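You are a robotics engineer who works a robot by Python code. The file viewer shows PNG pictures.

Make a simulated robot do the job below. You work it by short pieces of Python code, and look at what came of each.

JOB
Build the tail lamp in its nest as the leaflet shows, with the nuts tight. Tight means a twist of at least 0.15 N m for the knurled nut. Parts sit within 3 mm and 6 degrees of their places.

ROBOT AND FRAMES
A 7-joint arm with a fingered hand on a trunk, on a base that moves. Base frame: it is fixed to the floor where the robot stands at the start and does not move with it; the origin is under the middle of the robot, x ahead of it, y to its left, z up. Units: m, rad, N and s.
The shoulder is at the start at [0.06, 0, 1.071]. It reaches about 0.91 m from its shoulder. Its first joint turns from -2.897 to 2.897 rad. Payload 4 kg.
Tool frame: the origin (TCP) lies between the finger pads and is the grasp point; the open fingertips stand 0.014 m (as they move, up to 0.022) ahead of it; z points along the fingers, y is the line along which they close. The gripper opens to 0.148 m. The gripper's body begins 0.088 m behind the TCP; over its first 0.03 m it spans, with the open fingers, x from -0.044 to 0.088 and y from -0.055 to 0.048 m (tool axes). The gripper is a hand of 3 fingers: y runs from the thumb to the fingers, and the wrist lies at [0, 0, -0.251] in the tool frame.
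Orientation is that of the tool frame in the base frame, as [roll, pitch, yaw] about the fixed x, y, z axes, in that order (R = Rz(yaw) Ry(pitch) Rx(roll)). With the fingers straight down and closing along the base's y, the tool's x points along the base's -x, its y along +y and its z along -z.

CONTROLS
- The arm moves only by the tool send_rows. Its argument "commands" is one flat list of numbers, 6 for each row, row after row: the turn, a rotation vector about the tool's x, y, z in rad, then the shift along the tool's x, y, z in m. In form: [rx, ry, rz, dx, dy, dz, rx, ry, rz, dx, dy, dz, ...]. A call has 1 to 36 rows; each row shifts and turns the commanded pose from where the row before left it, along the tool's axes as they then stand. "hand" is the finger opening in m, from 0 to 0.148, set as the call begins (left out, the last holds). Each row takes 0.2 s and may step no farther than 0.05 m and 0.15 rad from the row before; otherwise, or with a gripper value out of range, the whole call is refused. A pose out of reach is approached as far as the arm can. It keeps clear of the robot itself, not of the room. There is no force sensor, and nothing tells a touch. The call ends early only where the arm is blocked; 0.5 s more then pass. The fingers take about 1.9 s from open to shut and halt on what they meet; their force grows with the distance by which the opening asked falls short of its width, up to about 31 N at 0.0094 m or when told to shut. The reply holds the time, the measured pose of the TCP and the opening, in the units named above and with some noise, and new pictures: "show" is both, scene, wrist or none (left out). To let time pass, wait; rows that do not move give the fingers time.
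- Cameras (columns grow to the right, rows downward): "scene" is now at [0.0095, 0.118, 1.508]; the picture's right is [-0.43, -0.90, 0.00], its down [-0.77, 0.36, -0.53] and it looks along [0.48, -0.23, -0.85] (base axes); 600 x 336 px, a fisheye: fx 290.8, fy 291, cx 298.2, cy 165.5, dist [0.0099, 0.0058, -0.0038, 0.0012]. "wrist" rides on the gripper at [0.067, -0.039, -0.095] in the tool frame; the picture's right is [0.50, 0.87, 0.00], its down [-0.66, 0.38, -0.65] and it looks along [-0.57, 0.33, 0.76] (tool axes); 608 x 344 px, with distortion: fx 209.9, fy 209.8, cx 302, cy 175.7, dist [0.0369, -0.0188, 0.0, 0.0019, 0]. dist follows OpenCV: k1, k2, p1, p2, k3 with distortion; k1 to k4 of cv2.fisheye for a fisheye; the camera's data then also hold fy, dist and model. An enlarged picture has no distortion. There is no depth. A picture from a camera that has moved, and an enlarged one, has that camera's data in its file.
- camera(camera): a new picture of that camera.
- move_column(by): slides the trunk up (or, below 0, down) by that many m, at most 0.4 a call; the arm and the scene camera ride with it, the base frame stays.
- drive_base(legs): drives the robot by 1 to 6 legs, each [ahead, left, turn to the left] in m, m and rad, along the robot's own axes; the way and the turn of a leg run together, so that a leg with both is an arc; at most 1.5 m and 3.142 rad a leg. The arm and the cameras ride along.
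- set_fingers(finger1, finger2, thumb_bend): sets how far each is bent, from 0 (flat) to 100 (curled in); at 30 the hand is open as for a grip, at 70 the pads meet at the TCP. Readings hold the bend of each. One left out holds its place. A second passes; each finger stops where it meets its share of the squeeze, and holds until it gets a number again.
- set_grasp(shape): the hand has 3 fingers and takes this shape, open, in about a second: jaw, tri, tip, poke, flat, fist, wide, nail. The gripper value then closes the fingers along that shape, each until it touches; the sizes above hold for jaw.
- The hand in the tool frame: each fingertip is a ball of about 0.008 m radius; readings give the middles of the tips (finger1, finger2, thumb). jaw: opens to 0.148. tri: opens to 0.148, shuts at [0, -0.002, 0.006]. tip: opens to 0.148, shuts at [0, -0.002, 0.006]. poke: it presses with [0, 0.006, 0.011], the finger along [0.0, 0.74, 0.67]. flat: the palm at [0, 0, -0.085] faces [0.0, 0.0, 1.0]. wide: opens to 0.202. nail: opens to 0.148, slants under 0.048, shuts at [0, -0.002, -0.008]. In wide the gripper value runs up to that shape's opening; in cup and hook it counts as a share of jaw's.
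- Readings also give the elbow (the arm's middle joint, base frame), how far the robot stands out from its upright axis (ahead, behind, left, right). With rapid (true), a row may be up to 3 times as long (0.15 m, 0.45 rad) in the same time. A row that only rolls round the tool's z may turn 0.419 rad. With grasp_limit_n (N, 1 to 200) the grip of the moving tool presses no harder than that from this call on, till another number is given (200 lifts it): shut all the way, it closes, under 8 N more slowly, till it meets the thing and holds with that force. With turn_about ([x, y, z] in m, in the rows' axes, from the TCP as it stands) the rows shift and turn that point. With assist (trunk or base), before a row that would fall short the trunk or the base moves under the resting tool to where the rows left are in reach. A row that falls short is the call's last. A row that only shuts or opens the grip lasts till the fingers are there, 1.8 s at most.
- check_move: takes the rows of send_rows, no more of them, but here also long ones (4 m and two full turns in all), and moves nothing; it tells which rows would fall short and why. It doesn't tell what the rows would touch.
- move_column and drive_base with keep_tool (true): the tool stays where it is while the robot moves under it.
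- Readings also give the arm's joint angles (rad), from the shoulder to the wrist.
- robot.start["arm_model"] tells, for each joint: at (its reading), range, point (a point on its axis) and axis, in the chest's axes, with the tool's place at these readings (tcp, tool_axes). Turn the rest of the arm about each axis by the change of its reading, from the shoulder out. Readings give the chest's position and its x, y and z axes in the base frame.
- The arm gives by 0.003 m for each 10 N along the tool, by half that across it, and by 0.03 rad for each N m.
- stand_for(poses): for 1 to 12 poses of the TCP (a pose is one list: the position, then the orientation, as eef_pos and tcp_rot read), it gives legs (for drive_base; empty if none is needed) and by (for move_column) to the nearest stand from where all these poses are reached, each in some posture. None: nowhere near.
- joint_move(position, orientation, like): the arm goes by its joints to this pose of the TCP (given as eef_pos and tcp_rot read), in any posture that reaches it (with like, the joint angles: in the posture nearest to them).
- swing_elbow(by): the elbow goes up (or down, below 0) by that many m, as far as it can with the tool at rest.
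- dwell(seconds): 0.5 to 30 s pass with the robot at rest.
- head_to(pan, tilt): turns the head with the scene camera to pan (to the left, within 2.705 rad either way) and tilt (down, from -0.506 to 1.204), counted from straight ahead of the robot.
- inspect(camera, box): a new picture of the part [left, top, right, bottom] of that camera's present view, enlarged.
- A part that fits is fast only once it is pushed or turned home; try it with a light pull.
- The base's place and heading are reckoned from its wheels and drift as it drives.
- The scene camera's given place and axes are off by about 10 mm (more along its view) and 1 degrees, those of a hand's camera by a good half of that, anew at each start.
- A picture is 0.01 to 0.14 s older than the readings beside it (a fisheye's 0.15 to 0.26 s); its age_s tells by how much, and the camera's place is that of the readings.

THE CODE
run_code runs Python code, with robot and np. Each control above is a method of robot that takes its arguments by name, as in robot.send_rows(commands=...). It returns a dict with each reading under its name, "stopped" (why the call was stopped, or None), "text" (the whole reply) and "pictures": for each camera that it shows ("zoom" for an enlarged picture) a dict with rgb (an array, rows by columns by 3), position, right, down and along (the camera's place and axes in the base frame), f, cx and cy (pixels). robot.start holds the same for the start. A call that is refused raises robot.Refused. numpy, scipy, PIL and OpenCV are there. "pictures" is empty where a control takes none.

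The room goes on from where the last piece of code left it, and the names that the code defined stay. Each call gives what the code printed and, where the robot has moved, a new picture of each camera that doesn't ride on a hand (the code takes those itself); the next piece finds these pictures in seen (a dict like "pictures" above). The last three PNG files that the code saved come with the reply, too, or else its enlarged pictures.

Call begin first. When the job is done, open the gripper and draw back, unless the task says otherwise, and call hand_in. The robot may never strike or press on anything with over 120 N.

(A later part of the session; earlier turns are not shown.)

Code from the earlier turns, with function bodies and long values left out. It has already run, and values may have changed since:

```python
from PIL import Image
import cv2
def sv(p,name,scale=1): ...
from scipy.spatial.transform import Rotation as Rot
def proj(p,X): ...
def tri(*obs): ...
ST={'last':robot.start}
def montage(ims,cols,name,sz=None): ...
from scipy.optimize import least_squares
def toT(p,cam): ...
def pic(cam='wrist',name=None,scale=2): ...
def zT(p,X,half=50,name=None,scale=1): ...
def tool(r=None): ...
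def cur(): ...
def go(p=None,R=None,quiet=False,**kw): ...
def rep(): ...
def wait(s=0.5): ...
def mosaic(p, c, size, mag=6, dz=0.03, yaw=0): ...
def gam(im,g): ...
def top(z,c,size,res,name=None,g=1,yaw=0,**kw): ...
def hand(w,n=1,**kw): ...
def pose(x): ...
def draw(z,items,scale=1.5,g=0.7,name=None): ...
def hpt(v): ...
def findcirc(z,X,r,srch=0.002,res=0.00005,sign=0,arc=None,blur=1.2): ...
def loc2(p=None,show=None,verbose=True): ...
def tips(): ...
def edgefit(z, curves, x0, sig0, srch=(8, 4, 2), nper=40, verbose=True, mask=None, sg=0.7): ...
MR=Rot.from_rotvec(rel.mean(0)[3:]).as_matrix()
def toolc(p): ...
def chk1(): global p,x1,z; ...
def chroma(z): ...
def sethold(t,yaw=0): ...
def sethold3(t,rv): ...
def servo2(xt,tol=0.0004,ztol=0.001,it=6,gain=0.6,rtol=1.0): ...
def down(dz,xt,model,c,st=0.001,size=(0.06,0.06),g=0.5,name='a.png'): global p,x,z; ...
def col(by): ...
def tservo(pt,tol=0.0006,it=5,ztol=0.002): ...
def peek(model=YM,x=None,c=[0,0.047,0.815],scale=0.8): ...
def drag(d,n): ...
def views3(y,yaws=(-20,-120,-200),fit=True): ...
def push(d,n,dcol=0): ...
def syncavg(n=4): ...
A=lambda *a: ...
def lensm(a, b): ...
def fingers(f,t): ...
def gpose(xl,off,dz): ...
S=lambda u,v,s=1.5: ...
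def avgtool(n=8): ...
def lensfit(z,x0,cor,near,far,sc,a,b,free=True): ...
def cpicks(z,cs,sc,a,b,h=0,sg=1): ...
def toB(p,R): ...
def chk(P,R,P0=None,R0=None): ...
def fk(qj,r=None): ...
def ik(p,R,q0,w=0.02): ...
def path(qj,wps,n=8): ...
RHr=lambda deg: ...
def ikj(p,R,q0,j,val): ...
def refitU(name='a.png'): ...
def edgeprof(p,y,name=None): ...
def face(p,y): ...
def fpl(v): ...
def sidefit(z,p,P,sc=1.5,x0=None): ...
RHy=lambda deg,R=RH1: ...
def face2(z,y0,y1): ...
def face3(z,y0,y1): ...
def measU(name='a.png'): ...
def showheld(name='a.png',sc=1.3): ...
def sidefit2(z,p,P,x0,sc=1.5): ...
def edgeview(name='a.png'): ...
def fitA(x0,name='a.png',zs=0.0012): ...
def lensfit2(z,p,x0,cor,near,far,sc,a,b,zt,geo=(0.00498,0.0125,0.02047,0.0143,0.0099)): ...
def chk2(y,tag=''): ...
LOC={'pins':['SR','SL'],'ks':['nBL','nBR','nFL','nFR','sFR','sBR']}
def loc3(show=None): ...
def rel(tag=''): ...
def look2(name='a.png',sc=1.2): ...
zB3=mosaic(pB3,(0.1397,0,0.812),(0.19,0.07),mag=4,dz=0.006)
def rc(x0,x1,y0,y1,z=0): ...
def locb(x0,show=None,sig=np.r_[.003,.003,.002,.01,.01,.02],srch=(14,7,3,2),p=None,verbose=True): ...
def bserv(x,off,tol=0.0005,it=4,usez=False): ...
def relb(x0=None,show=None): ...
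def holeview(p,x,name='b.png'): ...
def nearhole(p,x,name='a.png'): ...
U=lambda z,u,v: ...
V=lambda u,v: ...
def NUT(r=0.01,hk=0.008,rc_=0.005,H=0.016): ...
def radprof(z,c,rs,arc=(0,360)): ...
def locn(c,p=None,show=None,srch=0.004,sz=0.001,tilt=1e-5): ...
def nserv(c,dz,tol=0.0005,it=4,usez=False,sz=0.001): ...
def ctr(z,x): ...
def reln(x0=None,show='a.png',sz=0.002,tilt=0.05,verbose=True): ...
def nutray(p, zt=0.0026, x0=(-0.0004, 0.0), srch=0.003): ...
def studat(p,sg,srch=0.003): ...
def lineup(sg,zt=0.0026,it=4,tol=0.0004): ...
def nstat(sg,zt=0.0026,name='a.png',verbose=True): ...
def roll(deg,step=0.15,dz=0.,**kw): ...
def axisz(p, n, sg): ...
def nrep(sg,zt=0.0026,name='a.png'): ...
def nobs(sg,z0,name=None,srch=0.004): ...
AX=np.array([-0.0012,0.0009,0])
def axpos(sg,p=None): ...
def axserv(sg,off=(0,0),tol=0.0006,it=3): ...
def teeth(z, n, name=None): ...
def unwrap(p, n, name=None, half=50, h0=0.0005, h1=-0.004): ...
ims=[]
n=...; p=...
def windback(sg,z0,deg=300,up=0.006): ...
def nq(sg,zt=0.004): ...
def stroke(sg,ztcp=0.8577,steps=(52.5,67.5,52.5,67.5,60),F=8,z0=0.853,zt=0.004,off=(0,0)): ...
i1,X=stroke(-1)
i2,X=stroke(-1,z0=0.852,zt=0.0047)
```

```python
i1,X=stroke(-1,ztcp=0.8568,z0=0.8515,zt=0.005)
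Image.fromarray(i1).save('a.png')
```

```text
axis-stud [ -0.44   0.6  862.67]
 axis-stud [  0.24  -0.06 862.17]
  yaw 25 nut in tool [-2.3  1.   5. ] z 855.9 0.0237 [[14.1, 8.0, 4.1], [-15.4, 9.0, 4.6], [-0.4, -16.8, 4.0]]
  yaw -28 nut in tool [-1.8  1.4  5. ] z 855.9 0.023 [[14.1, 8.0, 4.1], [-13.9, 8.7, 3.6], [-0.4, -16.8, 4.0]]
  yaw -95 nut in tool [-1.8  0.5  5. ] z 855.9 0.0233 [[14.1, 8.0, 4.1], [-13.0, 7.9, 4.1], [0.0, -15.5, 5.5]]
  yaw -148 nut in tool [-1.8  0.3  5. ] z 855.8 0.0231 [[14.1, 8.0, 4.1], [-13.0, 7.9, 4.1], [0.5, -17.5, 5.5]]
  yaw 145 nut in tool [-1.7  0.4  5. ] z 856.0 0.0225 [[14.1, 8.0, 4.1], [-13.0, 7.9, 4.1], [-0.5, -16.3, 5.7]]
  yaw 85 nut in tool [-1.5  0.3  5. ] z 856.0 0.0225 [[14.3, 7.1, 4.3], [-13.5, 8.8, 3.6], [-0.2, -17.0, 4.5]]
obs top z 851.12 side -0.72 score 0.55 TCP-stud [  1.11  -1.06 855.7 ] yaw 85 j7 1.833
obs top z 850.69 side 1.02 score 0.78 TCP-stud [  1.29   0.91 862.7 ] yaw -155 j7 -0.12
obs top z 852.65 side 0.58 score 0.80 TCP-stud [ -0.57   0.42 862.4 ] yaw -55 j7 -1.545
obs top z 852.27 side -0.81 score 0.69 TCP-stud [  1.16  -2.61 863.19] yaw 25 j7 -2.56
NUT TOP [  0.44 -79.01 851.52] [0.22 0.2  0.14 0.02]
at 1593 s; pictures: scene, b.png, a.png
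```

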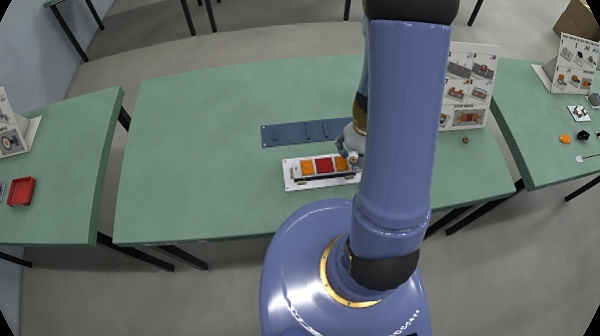

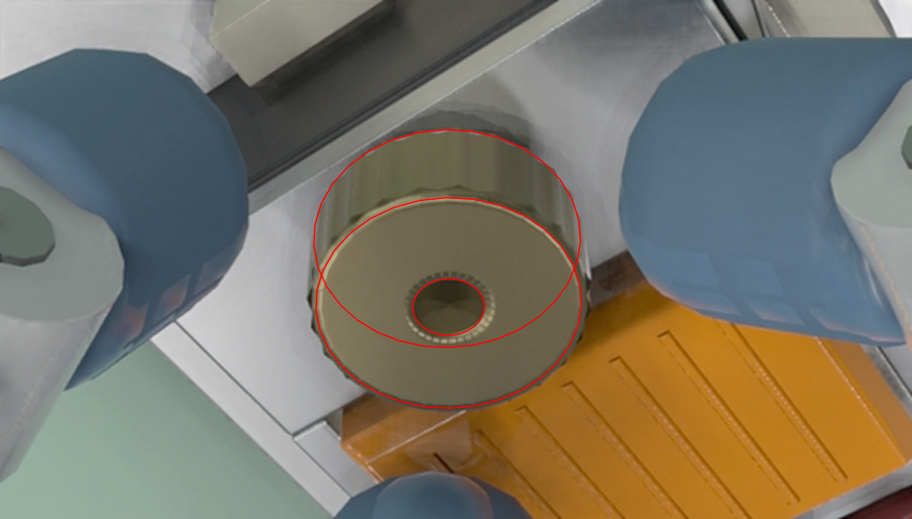

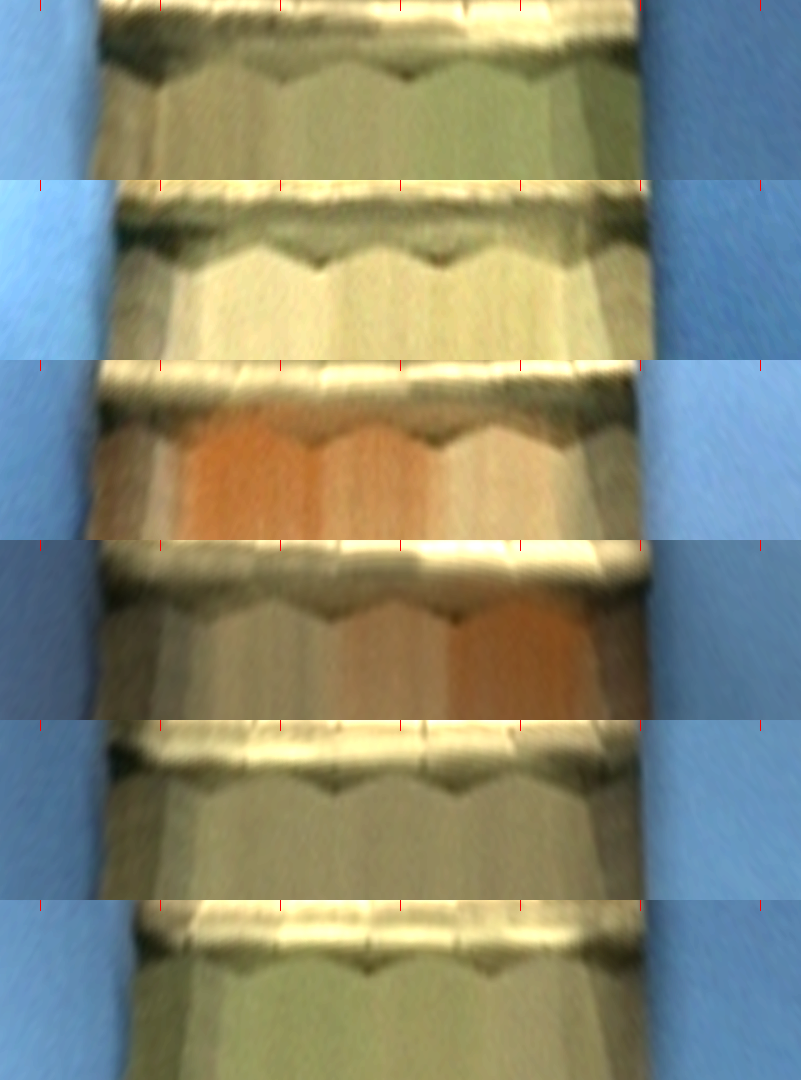

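```python
off=(X-hpt([0,-0.07885,0]))[:2]*0.7
a=axserv(-1,off);col(0.8566-a[2])
for w in (0.025,0.018): hand(w,n=3,grasp_limit_n=8);wait(0.5)
p,n=nq(-1,0.005);ims=[unwrap(p,n)]
for d in (5,5,5,22.5,22.5,22.5,22.5):
    roll(d);p,n=nq(-1,0.005);ims.append(unwrap(p,n))
Image.fromarray(np.vstack(ims)).save('a.png');p,n,zz=nrep(-1,0.005,'b.png')
```

```text
axis-stud [  1.88  -1.29 863.19]
 axis-stud [  0.66  -0.2  863.51]
  yaw 25 nut in tool [-1.4  1.3  5. ] z 855.2 0.0229 [[13.9, 8.7, 3.1], [-14.9, 8.2, 4.9], [0.0, -17.2, 5.0]]
  yaw 20 nut in tool [-1.4  1.4  5. ] z 856.2 0.0229 [[14.9, 7.3, 3.0], [-14.2, 8.4, 5.5], [0.0, -17.2, 5.0]]
  yaw 15 nut in tool [-1.8  1.7  5. ] z 856.1 0.0224 [[14.3, 6.7, 4.2], [-14.3, 7.5, 3.8], [0.0, -15.7, 4.5]]
  yaw 10 nut in tool [-2.3  1.4  5. ] z 855.7 0.0231 [[14.3, 6.7, 4.2], [-14.0, 8.1, 4.0], [0.4, -15.7, 5.1]]
  yaw -13 nut in tool [-1.4  0.4  5. ] z 854.6 0.023 [[13.0, 9.9, 3.6], [-14.0, 8.1, 4.0], [0.0, -17.2, 4.8]]
  yaw -35 nut in tool [-0.9  1.6  5. ] z 854.8 0.0229 [[15.5, 6.4, 3.5], [-14.2, 8.0, 4.4], [0.5, -15.5, 4.4]]
  yaw -57 nut in tool [-2.2  2.2  5. ] z 855.6 0.0225 [[15.5, 6.4, 3.5], [-13.5, 9.3, 4.7], [0.0, -16.1, 3.9]]
  yaw -80 nut in tool [-2.5  2.4  5. ] z 855.6 0.0228 [[13.9, 6.9, 4.0], [-13.5, 9.3, 4.7], [0.4, -15.3, 3.4]]
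t 1609.3 nut in tool [-2.44  2.35  5.  ] nut-stud [ 0.87 -1.26] top z 850.0 read z 855.6 0.0228 [[0.0139, 0.0069, 0.004], [-0.0135, 0.0093, 0.0047], [0.0004, -0.0153, 0.0034]]
    on axis: top z 851.85 side -0.19 | TCP-stud [ -1.88   0.73 855.04] yaw -80 j7 -1.22
at 1609 s; pictures: scene, a.png, b.png
```

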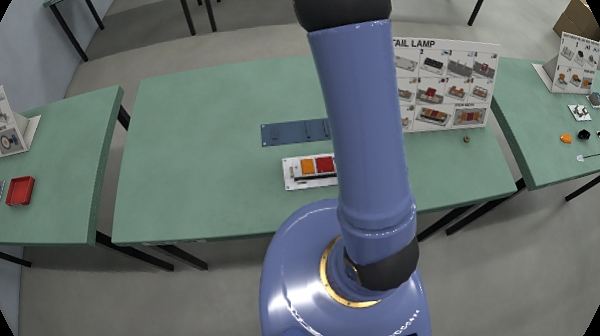

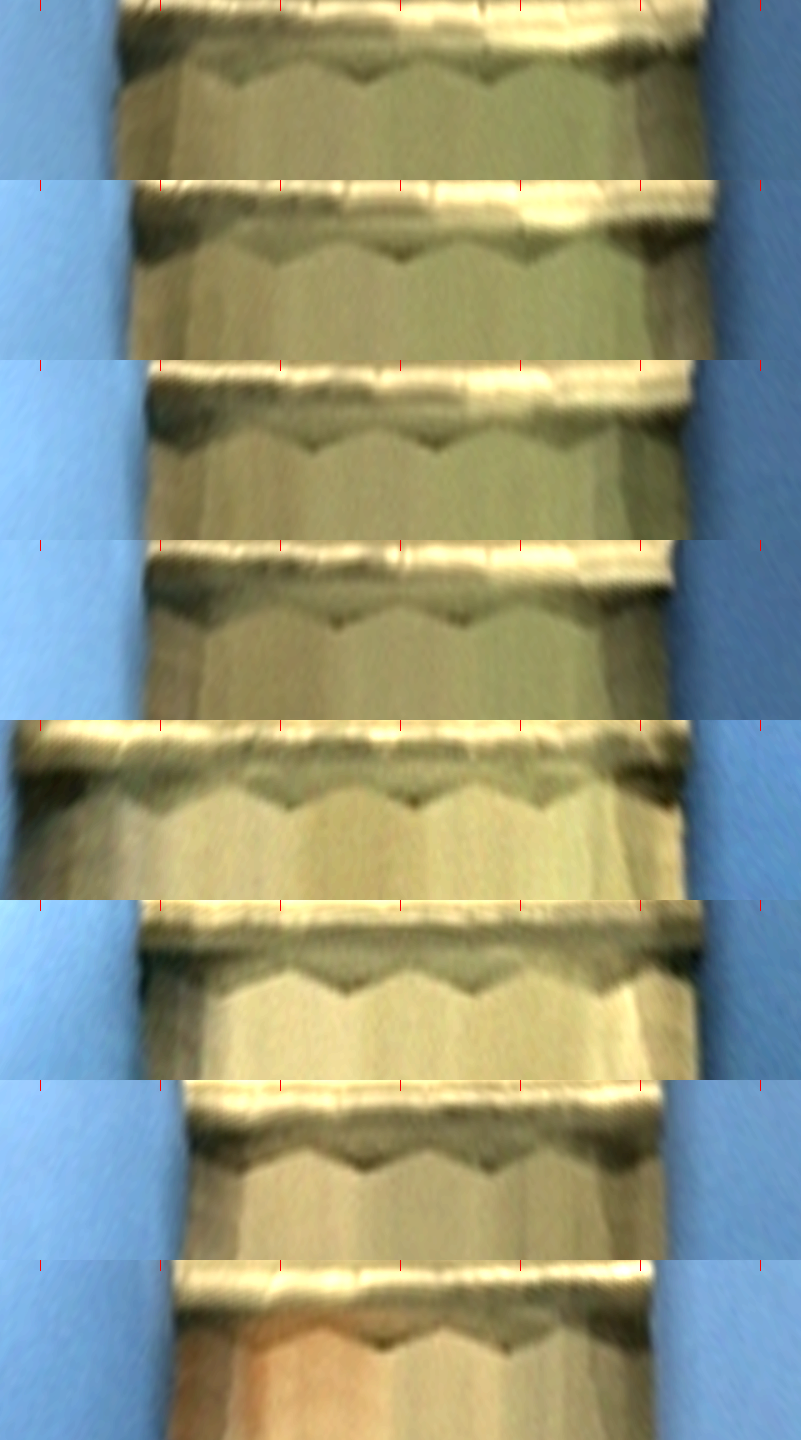

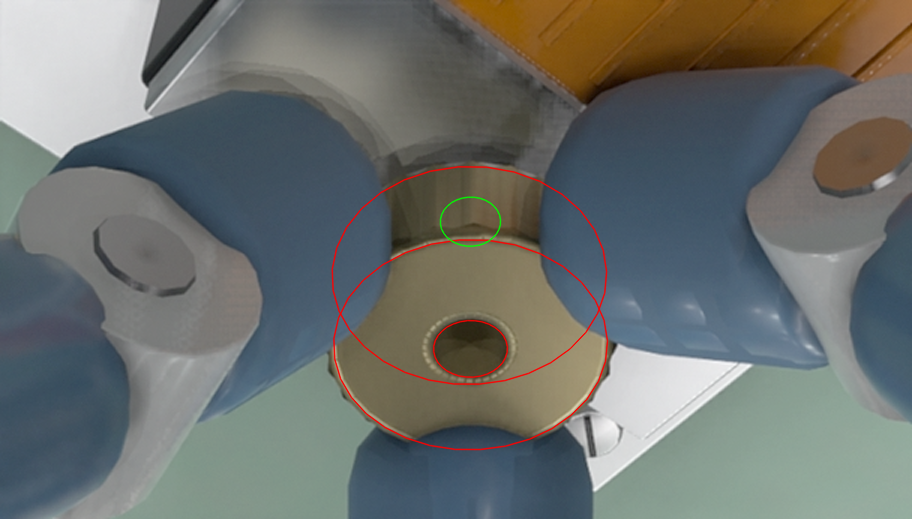

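```python
BOXES=[[0,255,130,340],[470,255,608,340]]
def farpics(): return [robot.inspect(camera='wrist',box=b)['pictures']['zoom'] for b in BOXES]
def farrot(A,B):
    # the hand's turn (tool axes, mrad) from the shift of the far background
    ra=[];rb=[]
    for a,b in zip(A,B):
        g=[cv2.GaussianBlur(cv2.cvtColor(q['rgb'],cv2.COLOR_RGB2GRAY),(0,0),1.2) for q in(a,b)]
        g[1]=np.clip(g[1].astype(np.float32)*g[0].mean()/g[1].mean(),0,255).astype(np.uint8)
        f=cv2.goodFeaturesToTrack(g[0],60,0.05,12,blockSize=9)
        if f is None: continue
        f2,st,er=cv2.calcOpticalFlowPyrLK(g[0],g[1],f,None,winSize=(31,31),maxLevel=3);ok=st[:,0]==1
        for q,pts,o in((a,f[ok,0],ra),(b,f2[ok,0],rb)):
            d=np.c_[(pts[:,0]-q['cx'])/q['f'],(pts[:,1]-q['cy'])/q['f'],np.ones(len(pts))];o.append(d/np.linalg.norm(d,axis=1)[:,None])
    ra=np.vstack(ra)@MR.T;rb=np.vstack(rb)@MR.T
    s=least_squares(lambda w:(Rot.from_rotvec(w).apply(rb)-ra).ravel()*1000,np.zeros(3),loss='cauchy',f_scale=0.3,x_scale=1e-3)
    return (s.x*1000).round(2),len(ra),np.median(abs(s.fun)).round(2)
print(MR)
A=farpics();q0=ST['last']['joint angles'];p=pic('wrist','w.png')
r=robot.set_fingers(finger1=62,finger2=62,thumb_bend=62);ST['last']=r;wait(0.8)
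B=farpics();print(farrot(A,B),q0,ST['last']['joint angles'],ST['last']['fingertips'])
montage([q['rgb'] for q in A+B],2,'a.png',(608,380))
```

```text
[[ 0.5003 -0.6553 -0.566 ]
 [ 0.8659  0.3768  0.3291]
 [-0.0024 -0.6547  0.7559]]
(array([-0.76,  0.49,  0.56]), 79, np.float64(0.07)) [-0.353, 0.559, -0.654, 2.403, 0.888, 0.428, -1.222] [-0.351, 0.555, -0.66, 2.403, 0.883, 0.431, -1.222] [[0.0174, 0.0111, 0.0037], [-0.0188, 0.0125, 0.0058], [-0.0006, -0.0237, 0.0056]]
at 1611 s; pictures: scene, w.png, a.png
```

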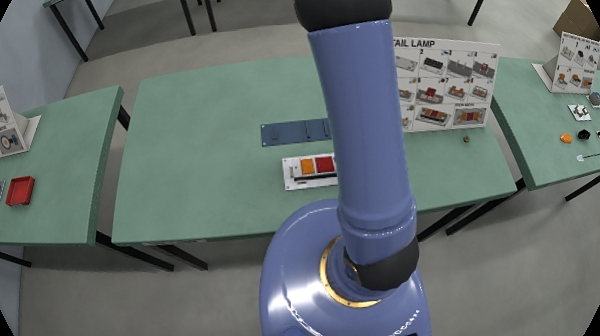

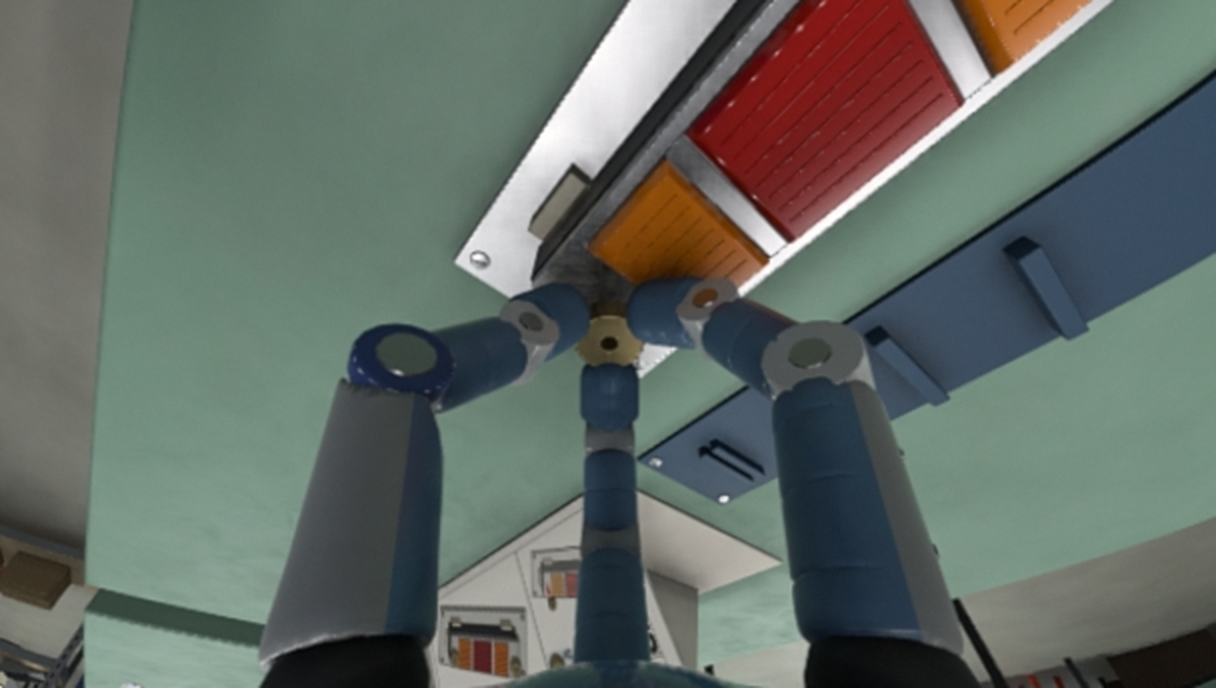

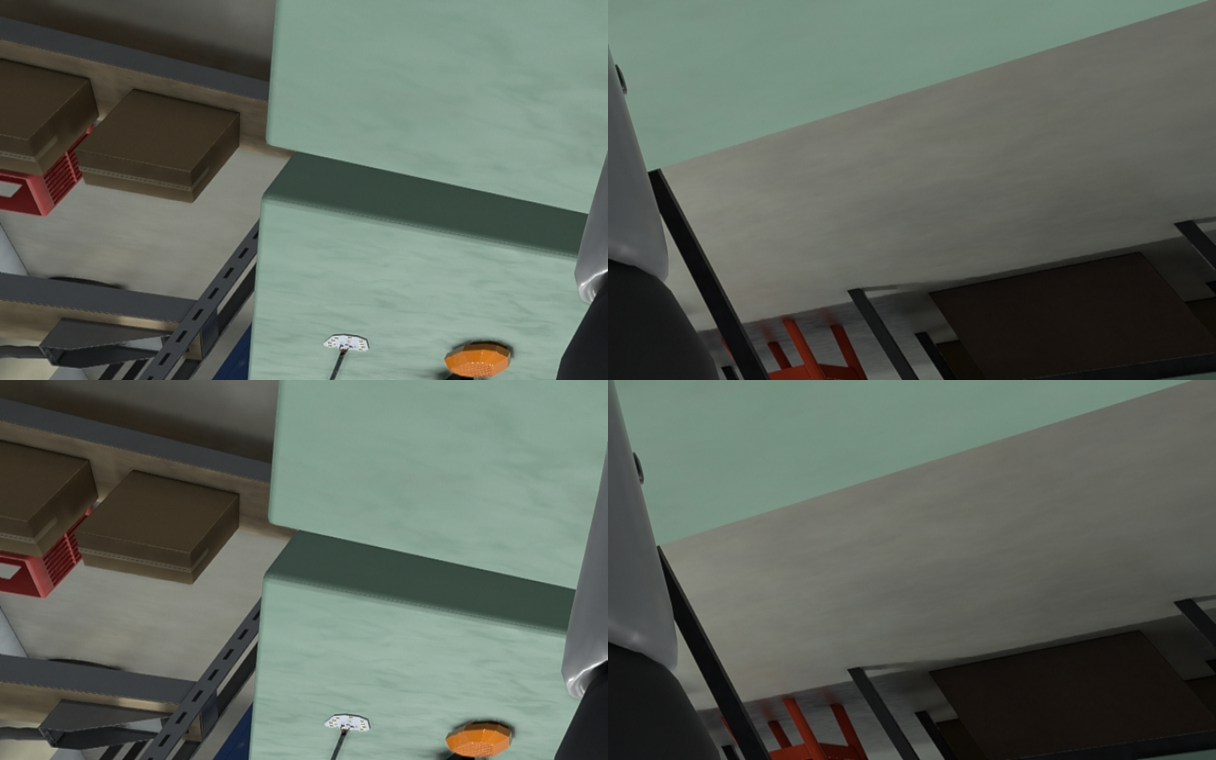

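```python
col(0.004);hand(0.030,n=2);roll(26,step=0.1)
def ncentre(sg,ztop,tol=0.0005,it=3):
    # put the roll axis on the nut, the nut's top being at ztop
    for i in range(it+1):
        LOC['pins']=[];p=loc2(verbose=False);c=hpt([0,sg*0.07885,ztop]);z=zT(p,c-[0,0,0.006],55)
        c1,s,im=findcirc(z,c-[0,0,0.0004],0.00285,srch=0.004,res=0.00006,sign=1);pt,Rt=toolc(p);d=c1-(pt+Rt@AX)
        print(' nut-axis',(d*1000).round(2),'TCP z %.1f read %.1f'%(pt[2]*1000,tool()[0][2]*1000));d[2]=0
        if np.linalg.norm(d)<tol or i==it: break
        go(cur()[0]+d*0.65,quiet=True);wait(0.6)
    return p,pt
p,pt=ncentre(-1,0.8515);print(ST['last']['fingertips'])
zr=0.5*(pt[2]+tool()[0][2]);col(0.8540-zr);p,pt=ncentre(-1,0.8515,it=0);print(ST['last']['fingertips']);sv(p,'w.png',2);rep()
```

```text
nut-axis [ 1.11 -0.78 -9.51] TCP z 860.6 read 861.1
 nut-axis [ 1.03  0.65 -8.58] TCP z 859.7 read 859.3
 nut-axis [ 1.03  0.63 -8.59] TCP z 859.7 read 859.2
 nut-axis [-0.19 -1.01 -8.87] TCP z 860.0 read 858.8
[[0.0199, 0.0121, 0.0058], [-0.0199, 0.0121, 0.0059], [-0.0006, -0.0237, 0.0056]]
 nut-axis [-1.16 -1.16 -5.58] TCP z 856.7 read 857.1
[[0.0197, 0.0104, 0.0051], [-0.0199, 0.0121, 0.0059], [-0.0006, -0.0237, 0.0056]]
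t 1619.6 T [ 0.0002 -0.0798  0.8571] err [ 1.6 -2.   2.8] rot [ 3. -1. -0.] w 0.0315 bend [62.0, 62.0, 62.0] j7 -0.86
at 1620 s; pictures: scene, w.png
```

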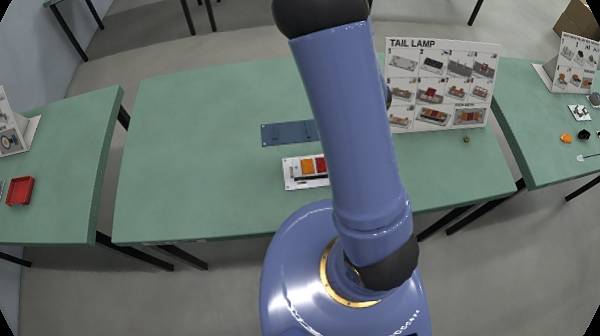

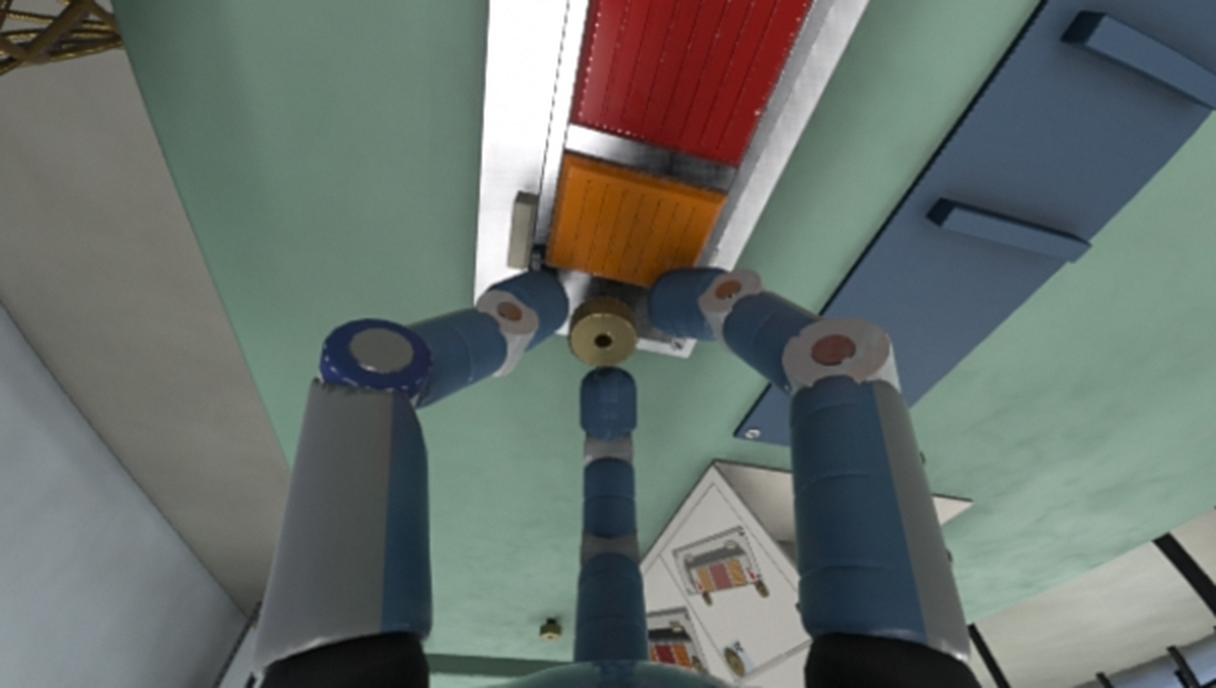

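```python
col(0.004);print(ST['last']['fingertips']);roll(9,step=0.1);hand(0.026,n=2);wait(0.5)
p,pt=ncentre(-1,0.8515,it=3,tol=0.0006);print(ST['last']['fingertips'])
for i in range(3):
    col(-0.0015);p,pt=ncentre(-1,0.8515,it=0);print(ST['last']['fingertips'])
    if pt[2]<0.8545: break
sv(p,'w.png',2);rep()
```

```text
[[0.0193, 0.0125, 0.0057], [-0.0199, 0.0121, 0.0059], [-0.0006, -0.0237, 0.0056]]
no marks
 nut-axis [-0.83  0.17 -6.61] TCP z 857.7 read 857.1
no marks
 nut-axis [ 0.13 -0.42 -6.94] TCP z 858.0 read 856.4
[[0.0186, 0.0097, 0.0058], [-0.0177, 0.0097, 0.0066], [-0.0003, -0.0211, 0.0057]]
no marks
 nut-axis [-0.1   1.35 -3.4 ] TCP z 854.5 read 856.4
[[0.0186, 0.0097, 0.0058], [-0.0177, 0.0097, 0.0066], [-0.0003, -0.0211, 0.0057]]
no marks
 nut-axis [ 0.95  0.41 -3.36] TCP z 854.5 read 855.4
[[0.0183, 0.0107, 0.0059], [-0.0177, 0.0097, 0.0066], [-0.0003, -0.0211, 0.0057]]
t 1627.0 T [-0.0017 -0.079   0.8554] err [ 0.3 -1.3  0.1] rot [-0.  4. -3.] w 0.0263 bend [63.0, 63.0, 63.0] j7 -0.726
at 1627 s; pictures: scene, w.png
```

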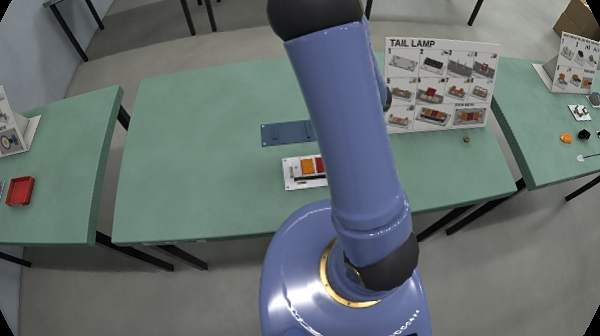

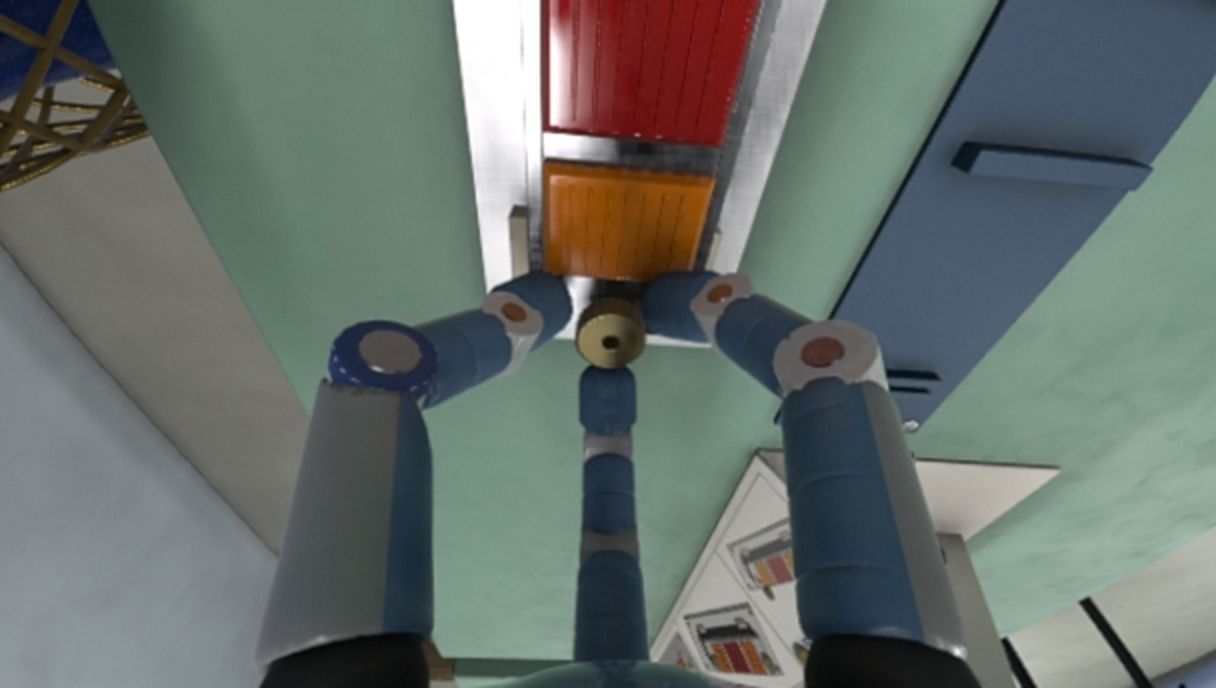

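```python
hand(0.0225,n=2);wait(0.5);print(ST['last']['fingertips']);col(-0.0013);print(ST['last']['fingertips'],tool()[0])
BOXES=[[0,255,120,340],[490,255,608,340]]
A=farpics()
hand(0.016,n=2,grasp_limit_n=20);wait(0.5);hand(0.0,n=3,grasp_limit_n=20);wait(0.6)
B=farpics();print('grip',farrot(A,B));p,n=nq(-1,0.003);ims=[unwrap(p,n)];lag=0
for d in (4,4,4,4):
    A=B;roll(d,step=0.04);B=farpics();w=farrot(A,B);lag+=np.radians(d)*1000-w[0][2];print('turn',w,'lag',round(lag,1));p,n=nq(-1,0.003);ims.append(unwrap(p,n))
Image.fromarray(np.vstack(ims)).save('a.png');p,n,zz=nrep(-1,0.003,'b.png')
```

```text
[[0.0173, 0.01, 0.0056], [-0.0172, 0.0102, 0.0063], [0.0002, -0.0197, 0.0065]]
[[0.0159, 0.01, 0.0051], [-0.0172, 0.0102, 0.0063], [0.0002, -0.0197, 0.0065]] [-0.002  -0.08    0.8537]
grip (array([ 0.69, -1.  ,  0.26]), 22, np.float64(0.18))
  yaw -115 nut in tool [-2.7  2.1  3. ] z 852.7 0.0204 [[13.1, 7.3, 4.3], [-13.4, 8.0, 5.0], [0.5, -14.7, 4.4]]
turn (array([0.87, 0.31, 0.16]), 18, np.float64(3.27)) lag 69.7
  yaw -119 nut in tool [-2.3  2.   3. ] z 852.6 0.0203 [[14.3, 6.6, 4.6], [-13.1, 7.9, 3.5], [0.5, -14.7, 4.4]]
turn (array([-0.77,  0.7 ,  0.25]), 14, np.float64(6.72)) lag 139.2
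  yaw -123 nut in tool [-2.3  2.   3. ] z 852.5 0.0203 [[14.2, 5.6, 6.3], [-13.8, 7.4, 3.4], [-1.0, -15.1, 4.1]]
turn (array([-1.14, -0.3 ,  0.31]), 15, np.float64(2.92)) lag 208.7
  yaw -127 nut in tool [-2.6  1.9  3. ] z 852.5 0.0202 [[12.2, 7.3, 4.8], [-13.3, 8.9, 4.8], [0.1, -14.7, 4.9]]
turn (array([-1.37, -0.17,  0.11]), 17, np.float64(3.49)) lag 278.4
  yaw -131 nut in tool [-2.6  2.   3. ] z 852.8 0.0202 [[12.2, 7.3, 4.8], [-14.1, 8.4, 5.2], [-0.2, -14.5, 3.8]]
no marks
t 1637.8 nut in tool [-2.55  1.99  3.  ] nut-stud [-0.51 -2.5 ] top z 849.5 read z 852.8 0.0202 [[0.0122, 0.0073, 0.0048], [-0.0141, 0.0084, 0.0052], [-0.0002, -0.0145, 0.0038]]
    on axis: top z 852.44 side -0.07 | TCP-stud [ -0.34   0.74 852.47] yaw -131 j7 -0.49
at 1638 s; pictures: scene, a.png, b.png
```

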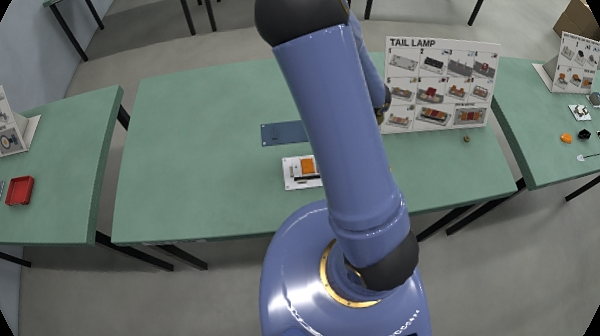

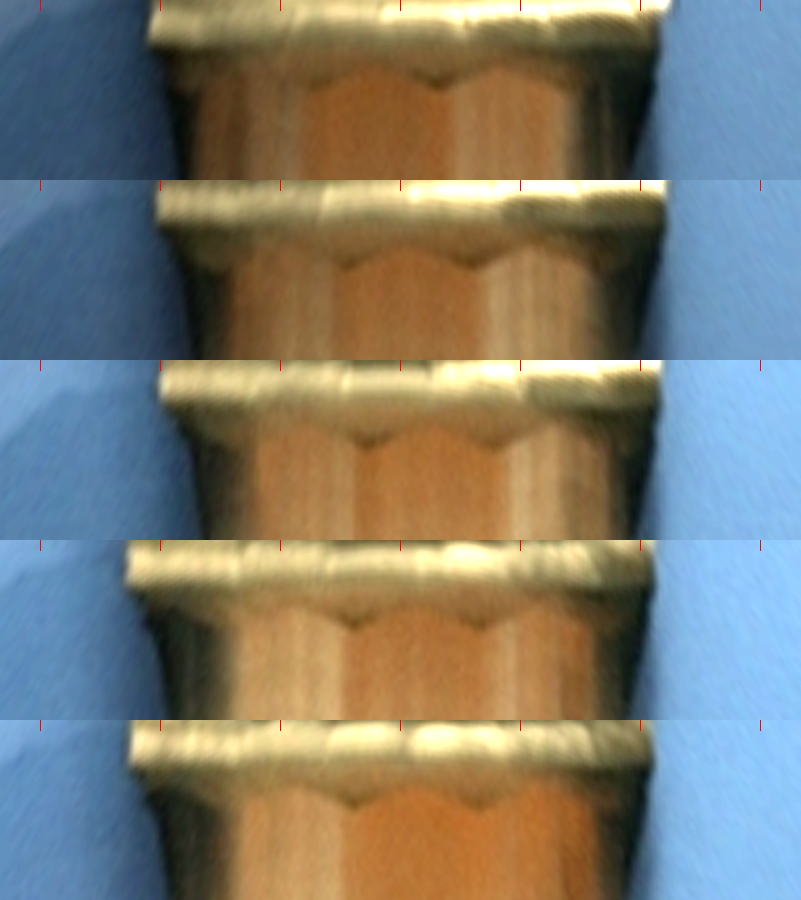

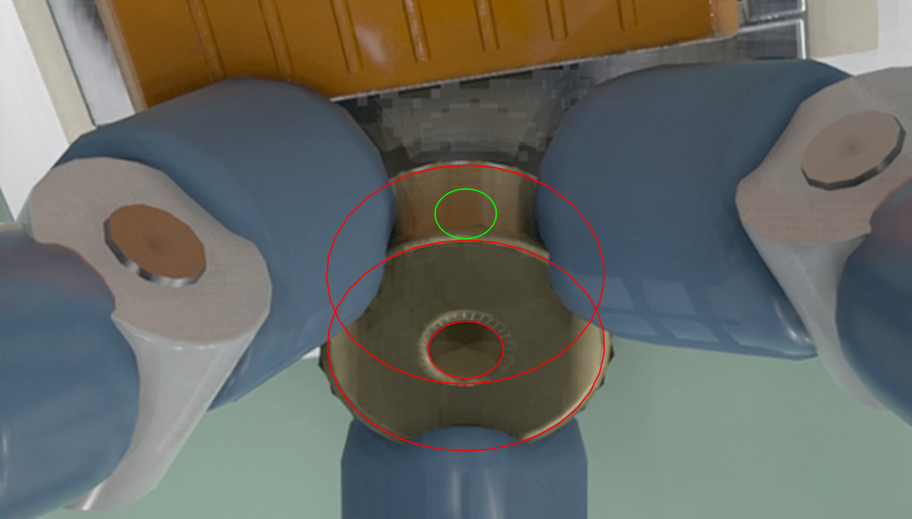

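```python
BOXES=[[0,0,150,85],[458,0,608,85],[0,255,125,330],[490,262,608,335],[455,110,608,200],[0,120,150,205]]
def farpics(): return [toT(robot.inspect(camera='wrist',box=b)['pictures']['zoom'],'wrist') for b in BOXES]
A=farpics();rep();p=pic('wrist','w.png')
montage([gam(q['rgb'],0.7) for q in A],2,'a.png',(608,344))
```

```text
t 1637.8 T [-0.0014 -0.0788  0.8528] err [ 0.6 -1.1 -1.2] rot [1. 5. 2.] w 0.0202 bend [67.0, 67.0, 65.0] j7 -0.487
at 1638 s; pictures: w.png, a.png
```

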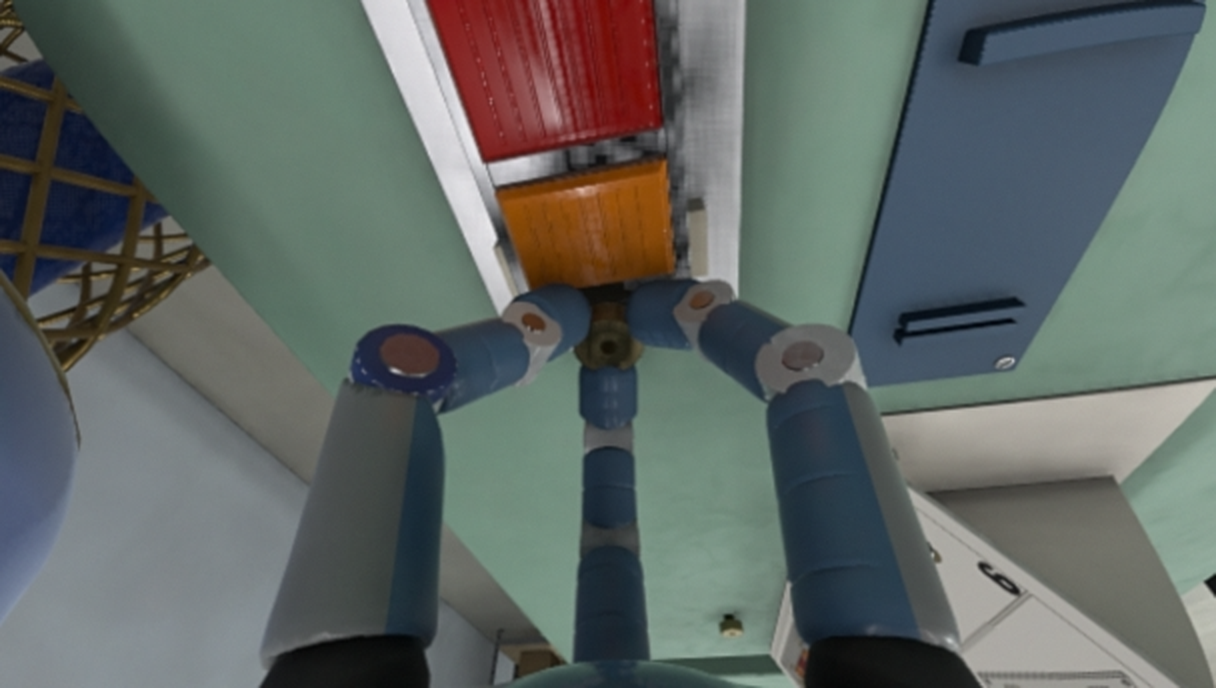

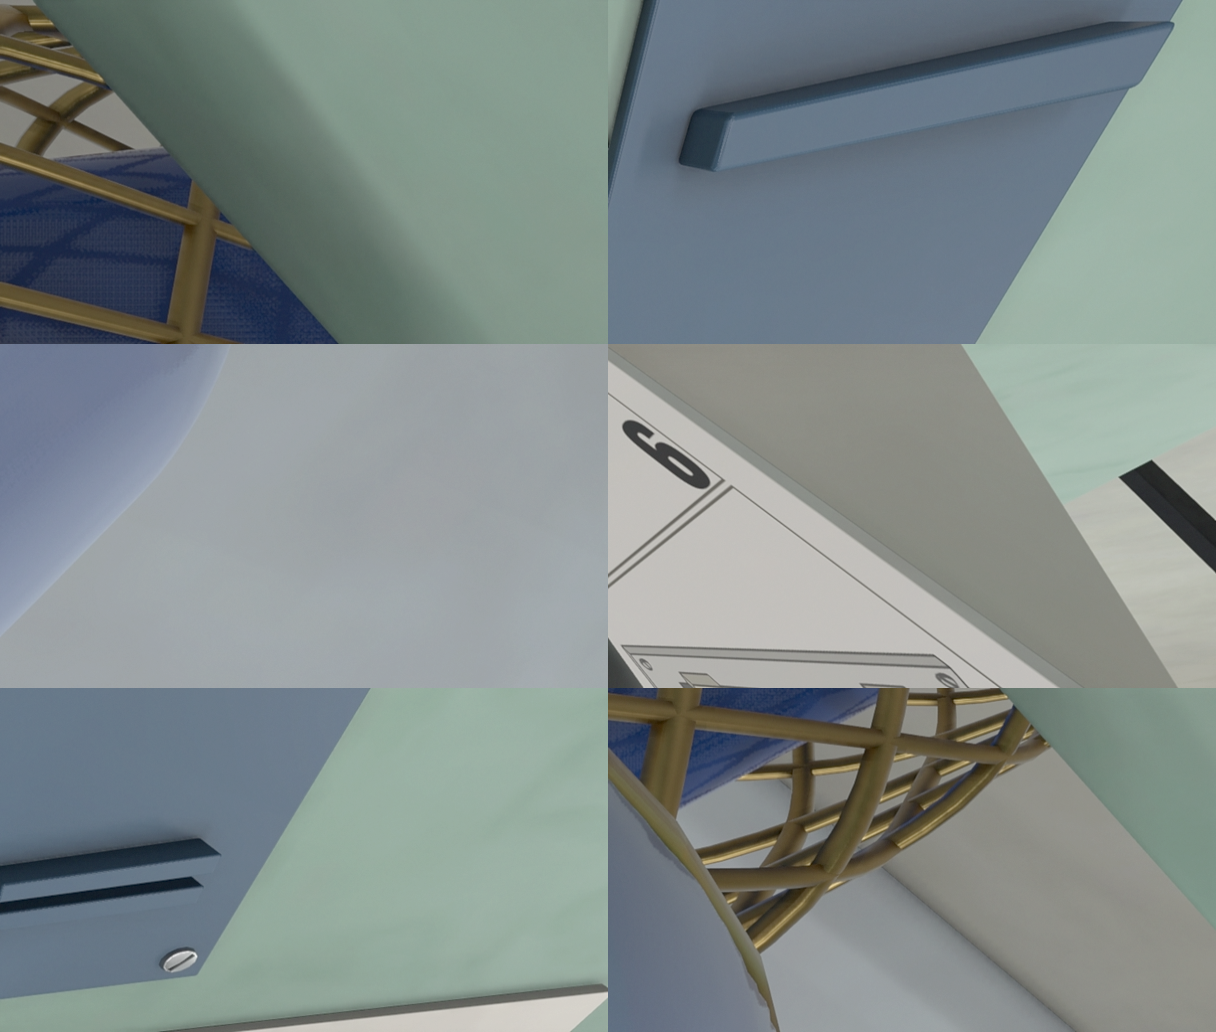

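```python
p=pic();z=mosaic(p,(0.1396,-0.06,0.804),(0.22,0.09),mag=3,dz=0.001);print(z['rgb'].shape)
top(z,(0.1396,-0.06,0.804),(0.25,0.12),0.0002,name='a.png',g=0.8);top(zB3,(0.1396,0,0.804),(0.2,0.12),0.0002,name='b.png',g=0.8);None
```

```text
(972, 1651, 3)
at 1638 s; pictures: a.png, b.png
```

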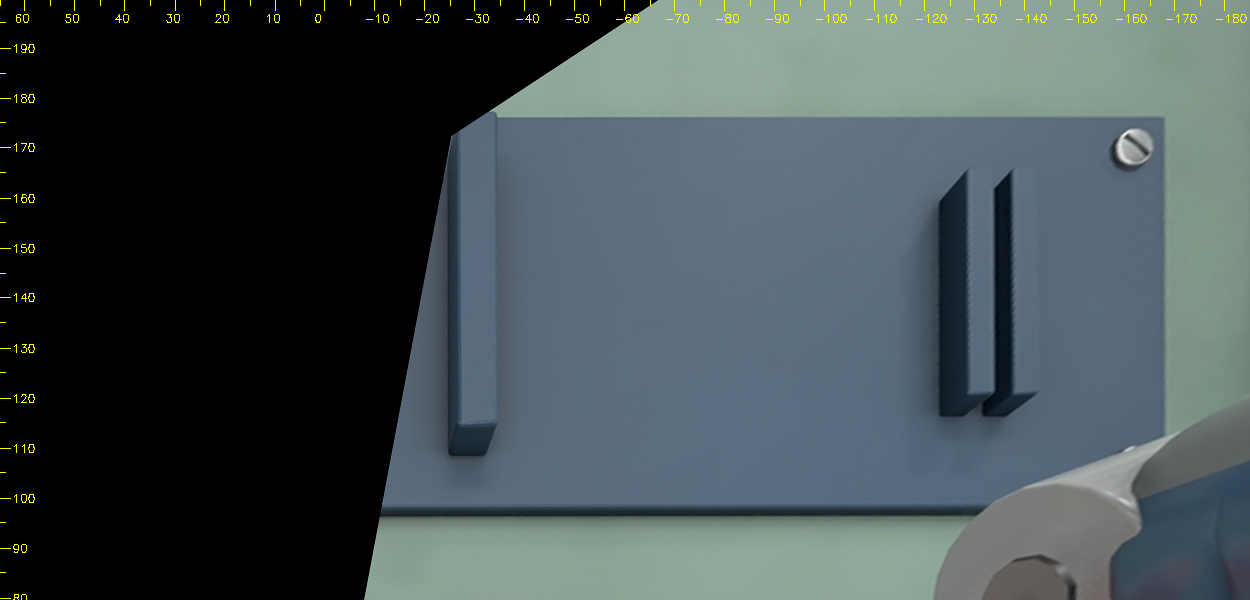

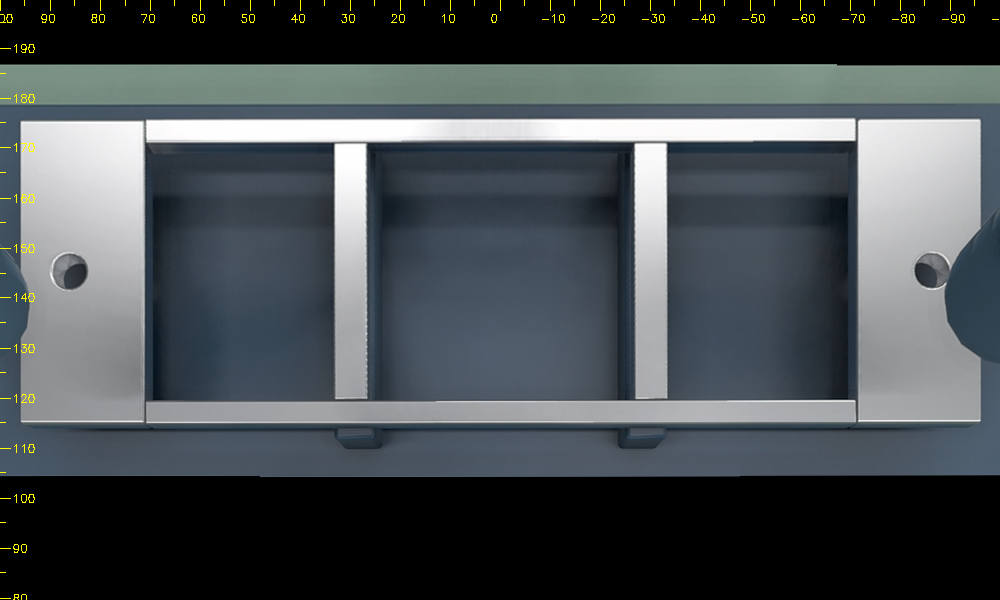

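```python
STL=[[[-0.039,-0.1685,-0.004],[-0.039,0.1685,-0.004]],[[0.039,-0.1685,0],[0.039,0.1685,0]],[[-0.039,-0.1685,0],[0.039,-0.1685,0]],[[-0.039,0.1685,0],[0.039,0.1685,0]]]
def lagm(show=None):
    # the wrist's lag behind its aim, about the vertical, in mrad (anticlockwise +), from the stand's edges
    p=pic();z=mosaic(p,(0.1396,0,0.804),(0.35,0.09),mag=3,dz=0.001) if False else None
    P=np.array([[0.1396+a,b,0.804] for a in(-.04,0,.04) for b in np.linspace(-.17,.17,18)]);ok=((P-p['position'])@p['along']>0.02);uv=proj(p,P);ok&=(uv[:,0]>0)&(uv[:,0]<608)&(uv[:,1]>0)&(uv[:,1]<344)
    y0,y1=P[ok,1].min(),P[ok,1].max();z=mosaic(p,(0.1396,(y0+y1)/2,0.804),(y1-y0+0.02,0.085),mag=3,dz=0.001)
    cs=[]
    for c in STL:
        Q=np.linspace(c[0],c[1],35);W=Q+[0.1396,0,0.804];uv=proj(p,W);ok=((W-p['position'])@p['along']>0.02)&(uv[:,0]>3)&(uv[:,0]<605)&(uv[:,1]>3)&(uv[:,1]<341)
        if ok.sum()>2: cs.append([Q[ok][0],Q[ok][-1]])
    x=edgefit(z,cs,np.r_[0.1396,0,0.804,0,0,0],np.r_[.003,.003,.002,.004,.004,.02],srch=(25,10,4,2,2),verbose=False,sg=0.3)
    if show: draw(z,[(cs,x,(255,0,0))],scale=0.8,name=show)
    Rt=pose(x)[0].T@toolc(p)[1];e=Rot.from_matrix(Rt@cur()[1].T).as_rotvec()*1000;e0=Rot.from_matrix(tool()[1]@cur()[1].T).as_rotvec()*1000
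    print('    lag cam',e.round(1),'read',e0.round(1));return e[2]
l0=lagm('a.png');lagm()
r=robot.set_fingers(finger1=64,finger2=64,thumb_bend=64);ST['last']=r;wait(0.8);print(ST['last']['fingertips'])
l1=lagm();lagm();p,n=nq(-1,0.003);Image.fromarray(unwrap(p,n)).save('b.png')
```

```text
lag cam [-1.9  5.1  3.5] read [0.7 5.4 1.9]
    lag cam [-2.   5.2  3.5] read [0.7 5.4 1.9]
[[0.0174, 0.0094, 0.0053], [-0.0173, 0.0099, 0.005], [0.0004, -0.0182, 0.0032]]
    lag cam [-2.4  4.9 -0. ] read [-2.1  5.2 -0.1]
    lag cam [-2.1  4.9  0.2] read [-2.1  5.2 -0.1]
  yaw -131 nut in tool [-1.2  1.2  3. ] z 853.3 0.0176 [[17.4, 9.4, 5.3], [-17.3, 9.9, 5.0], [0.4, -18.2, 3.2]]
at 1640 s; pictures: scene, a.png, b.png
```

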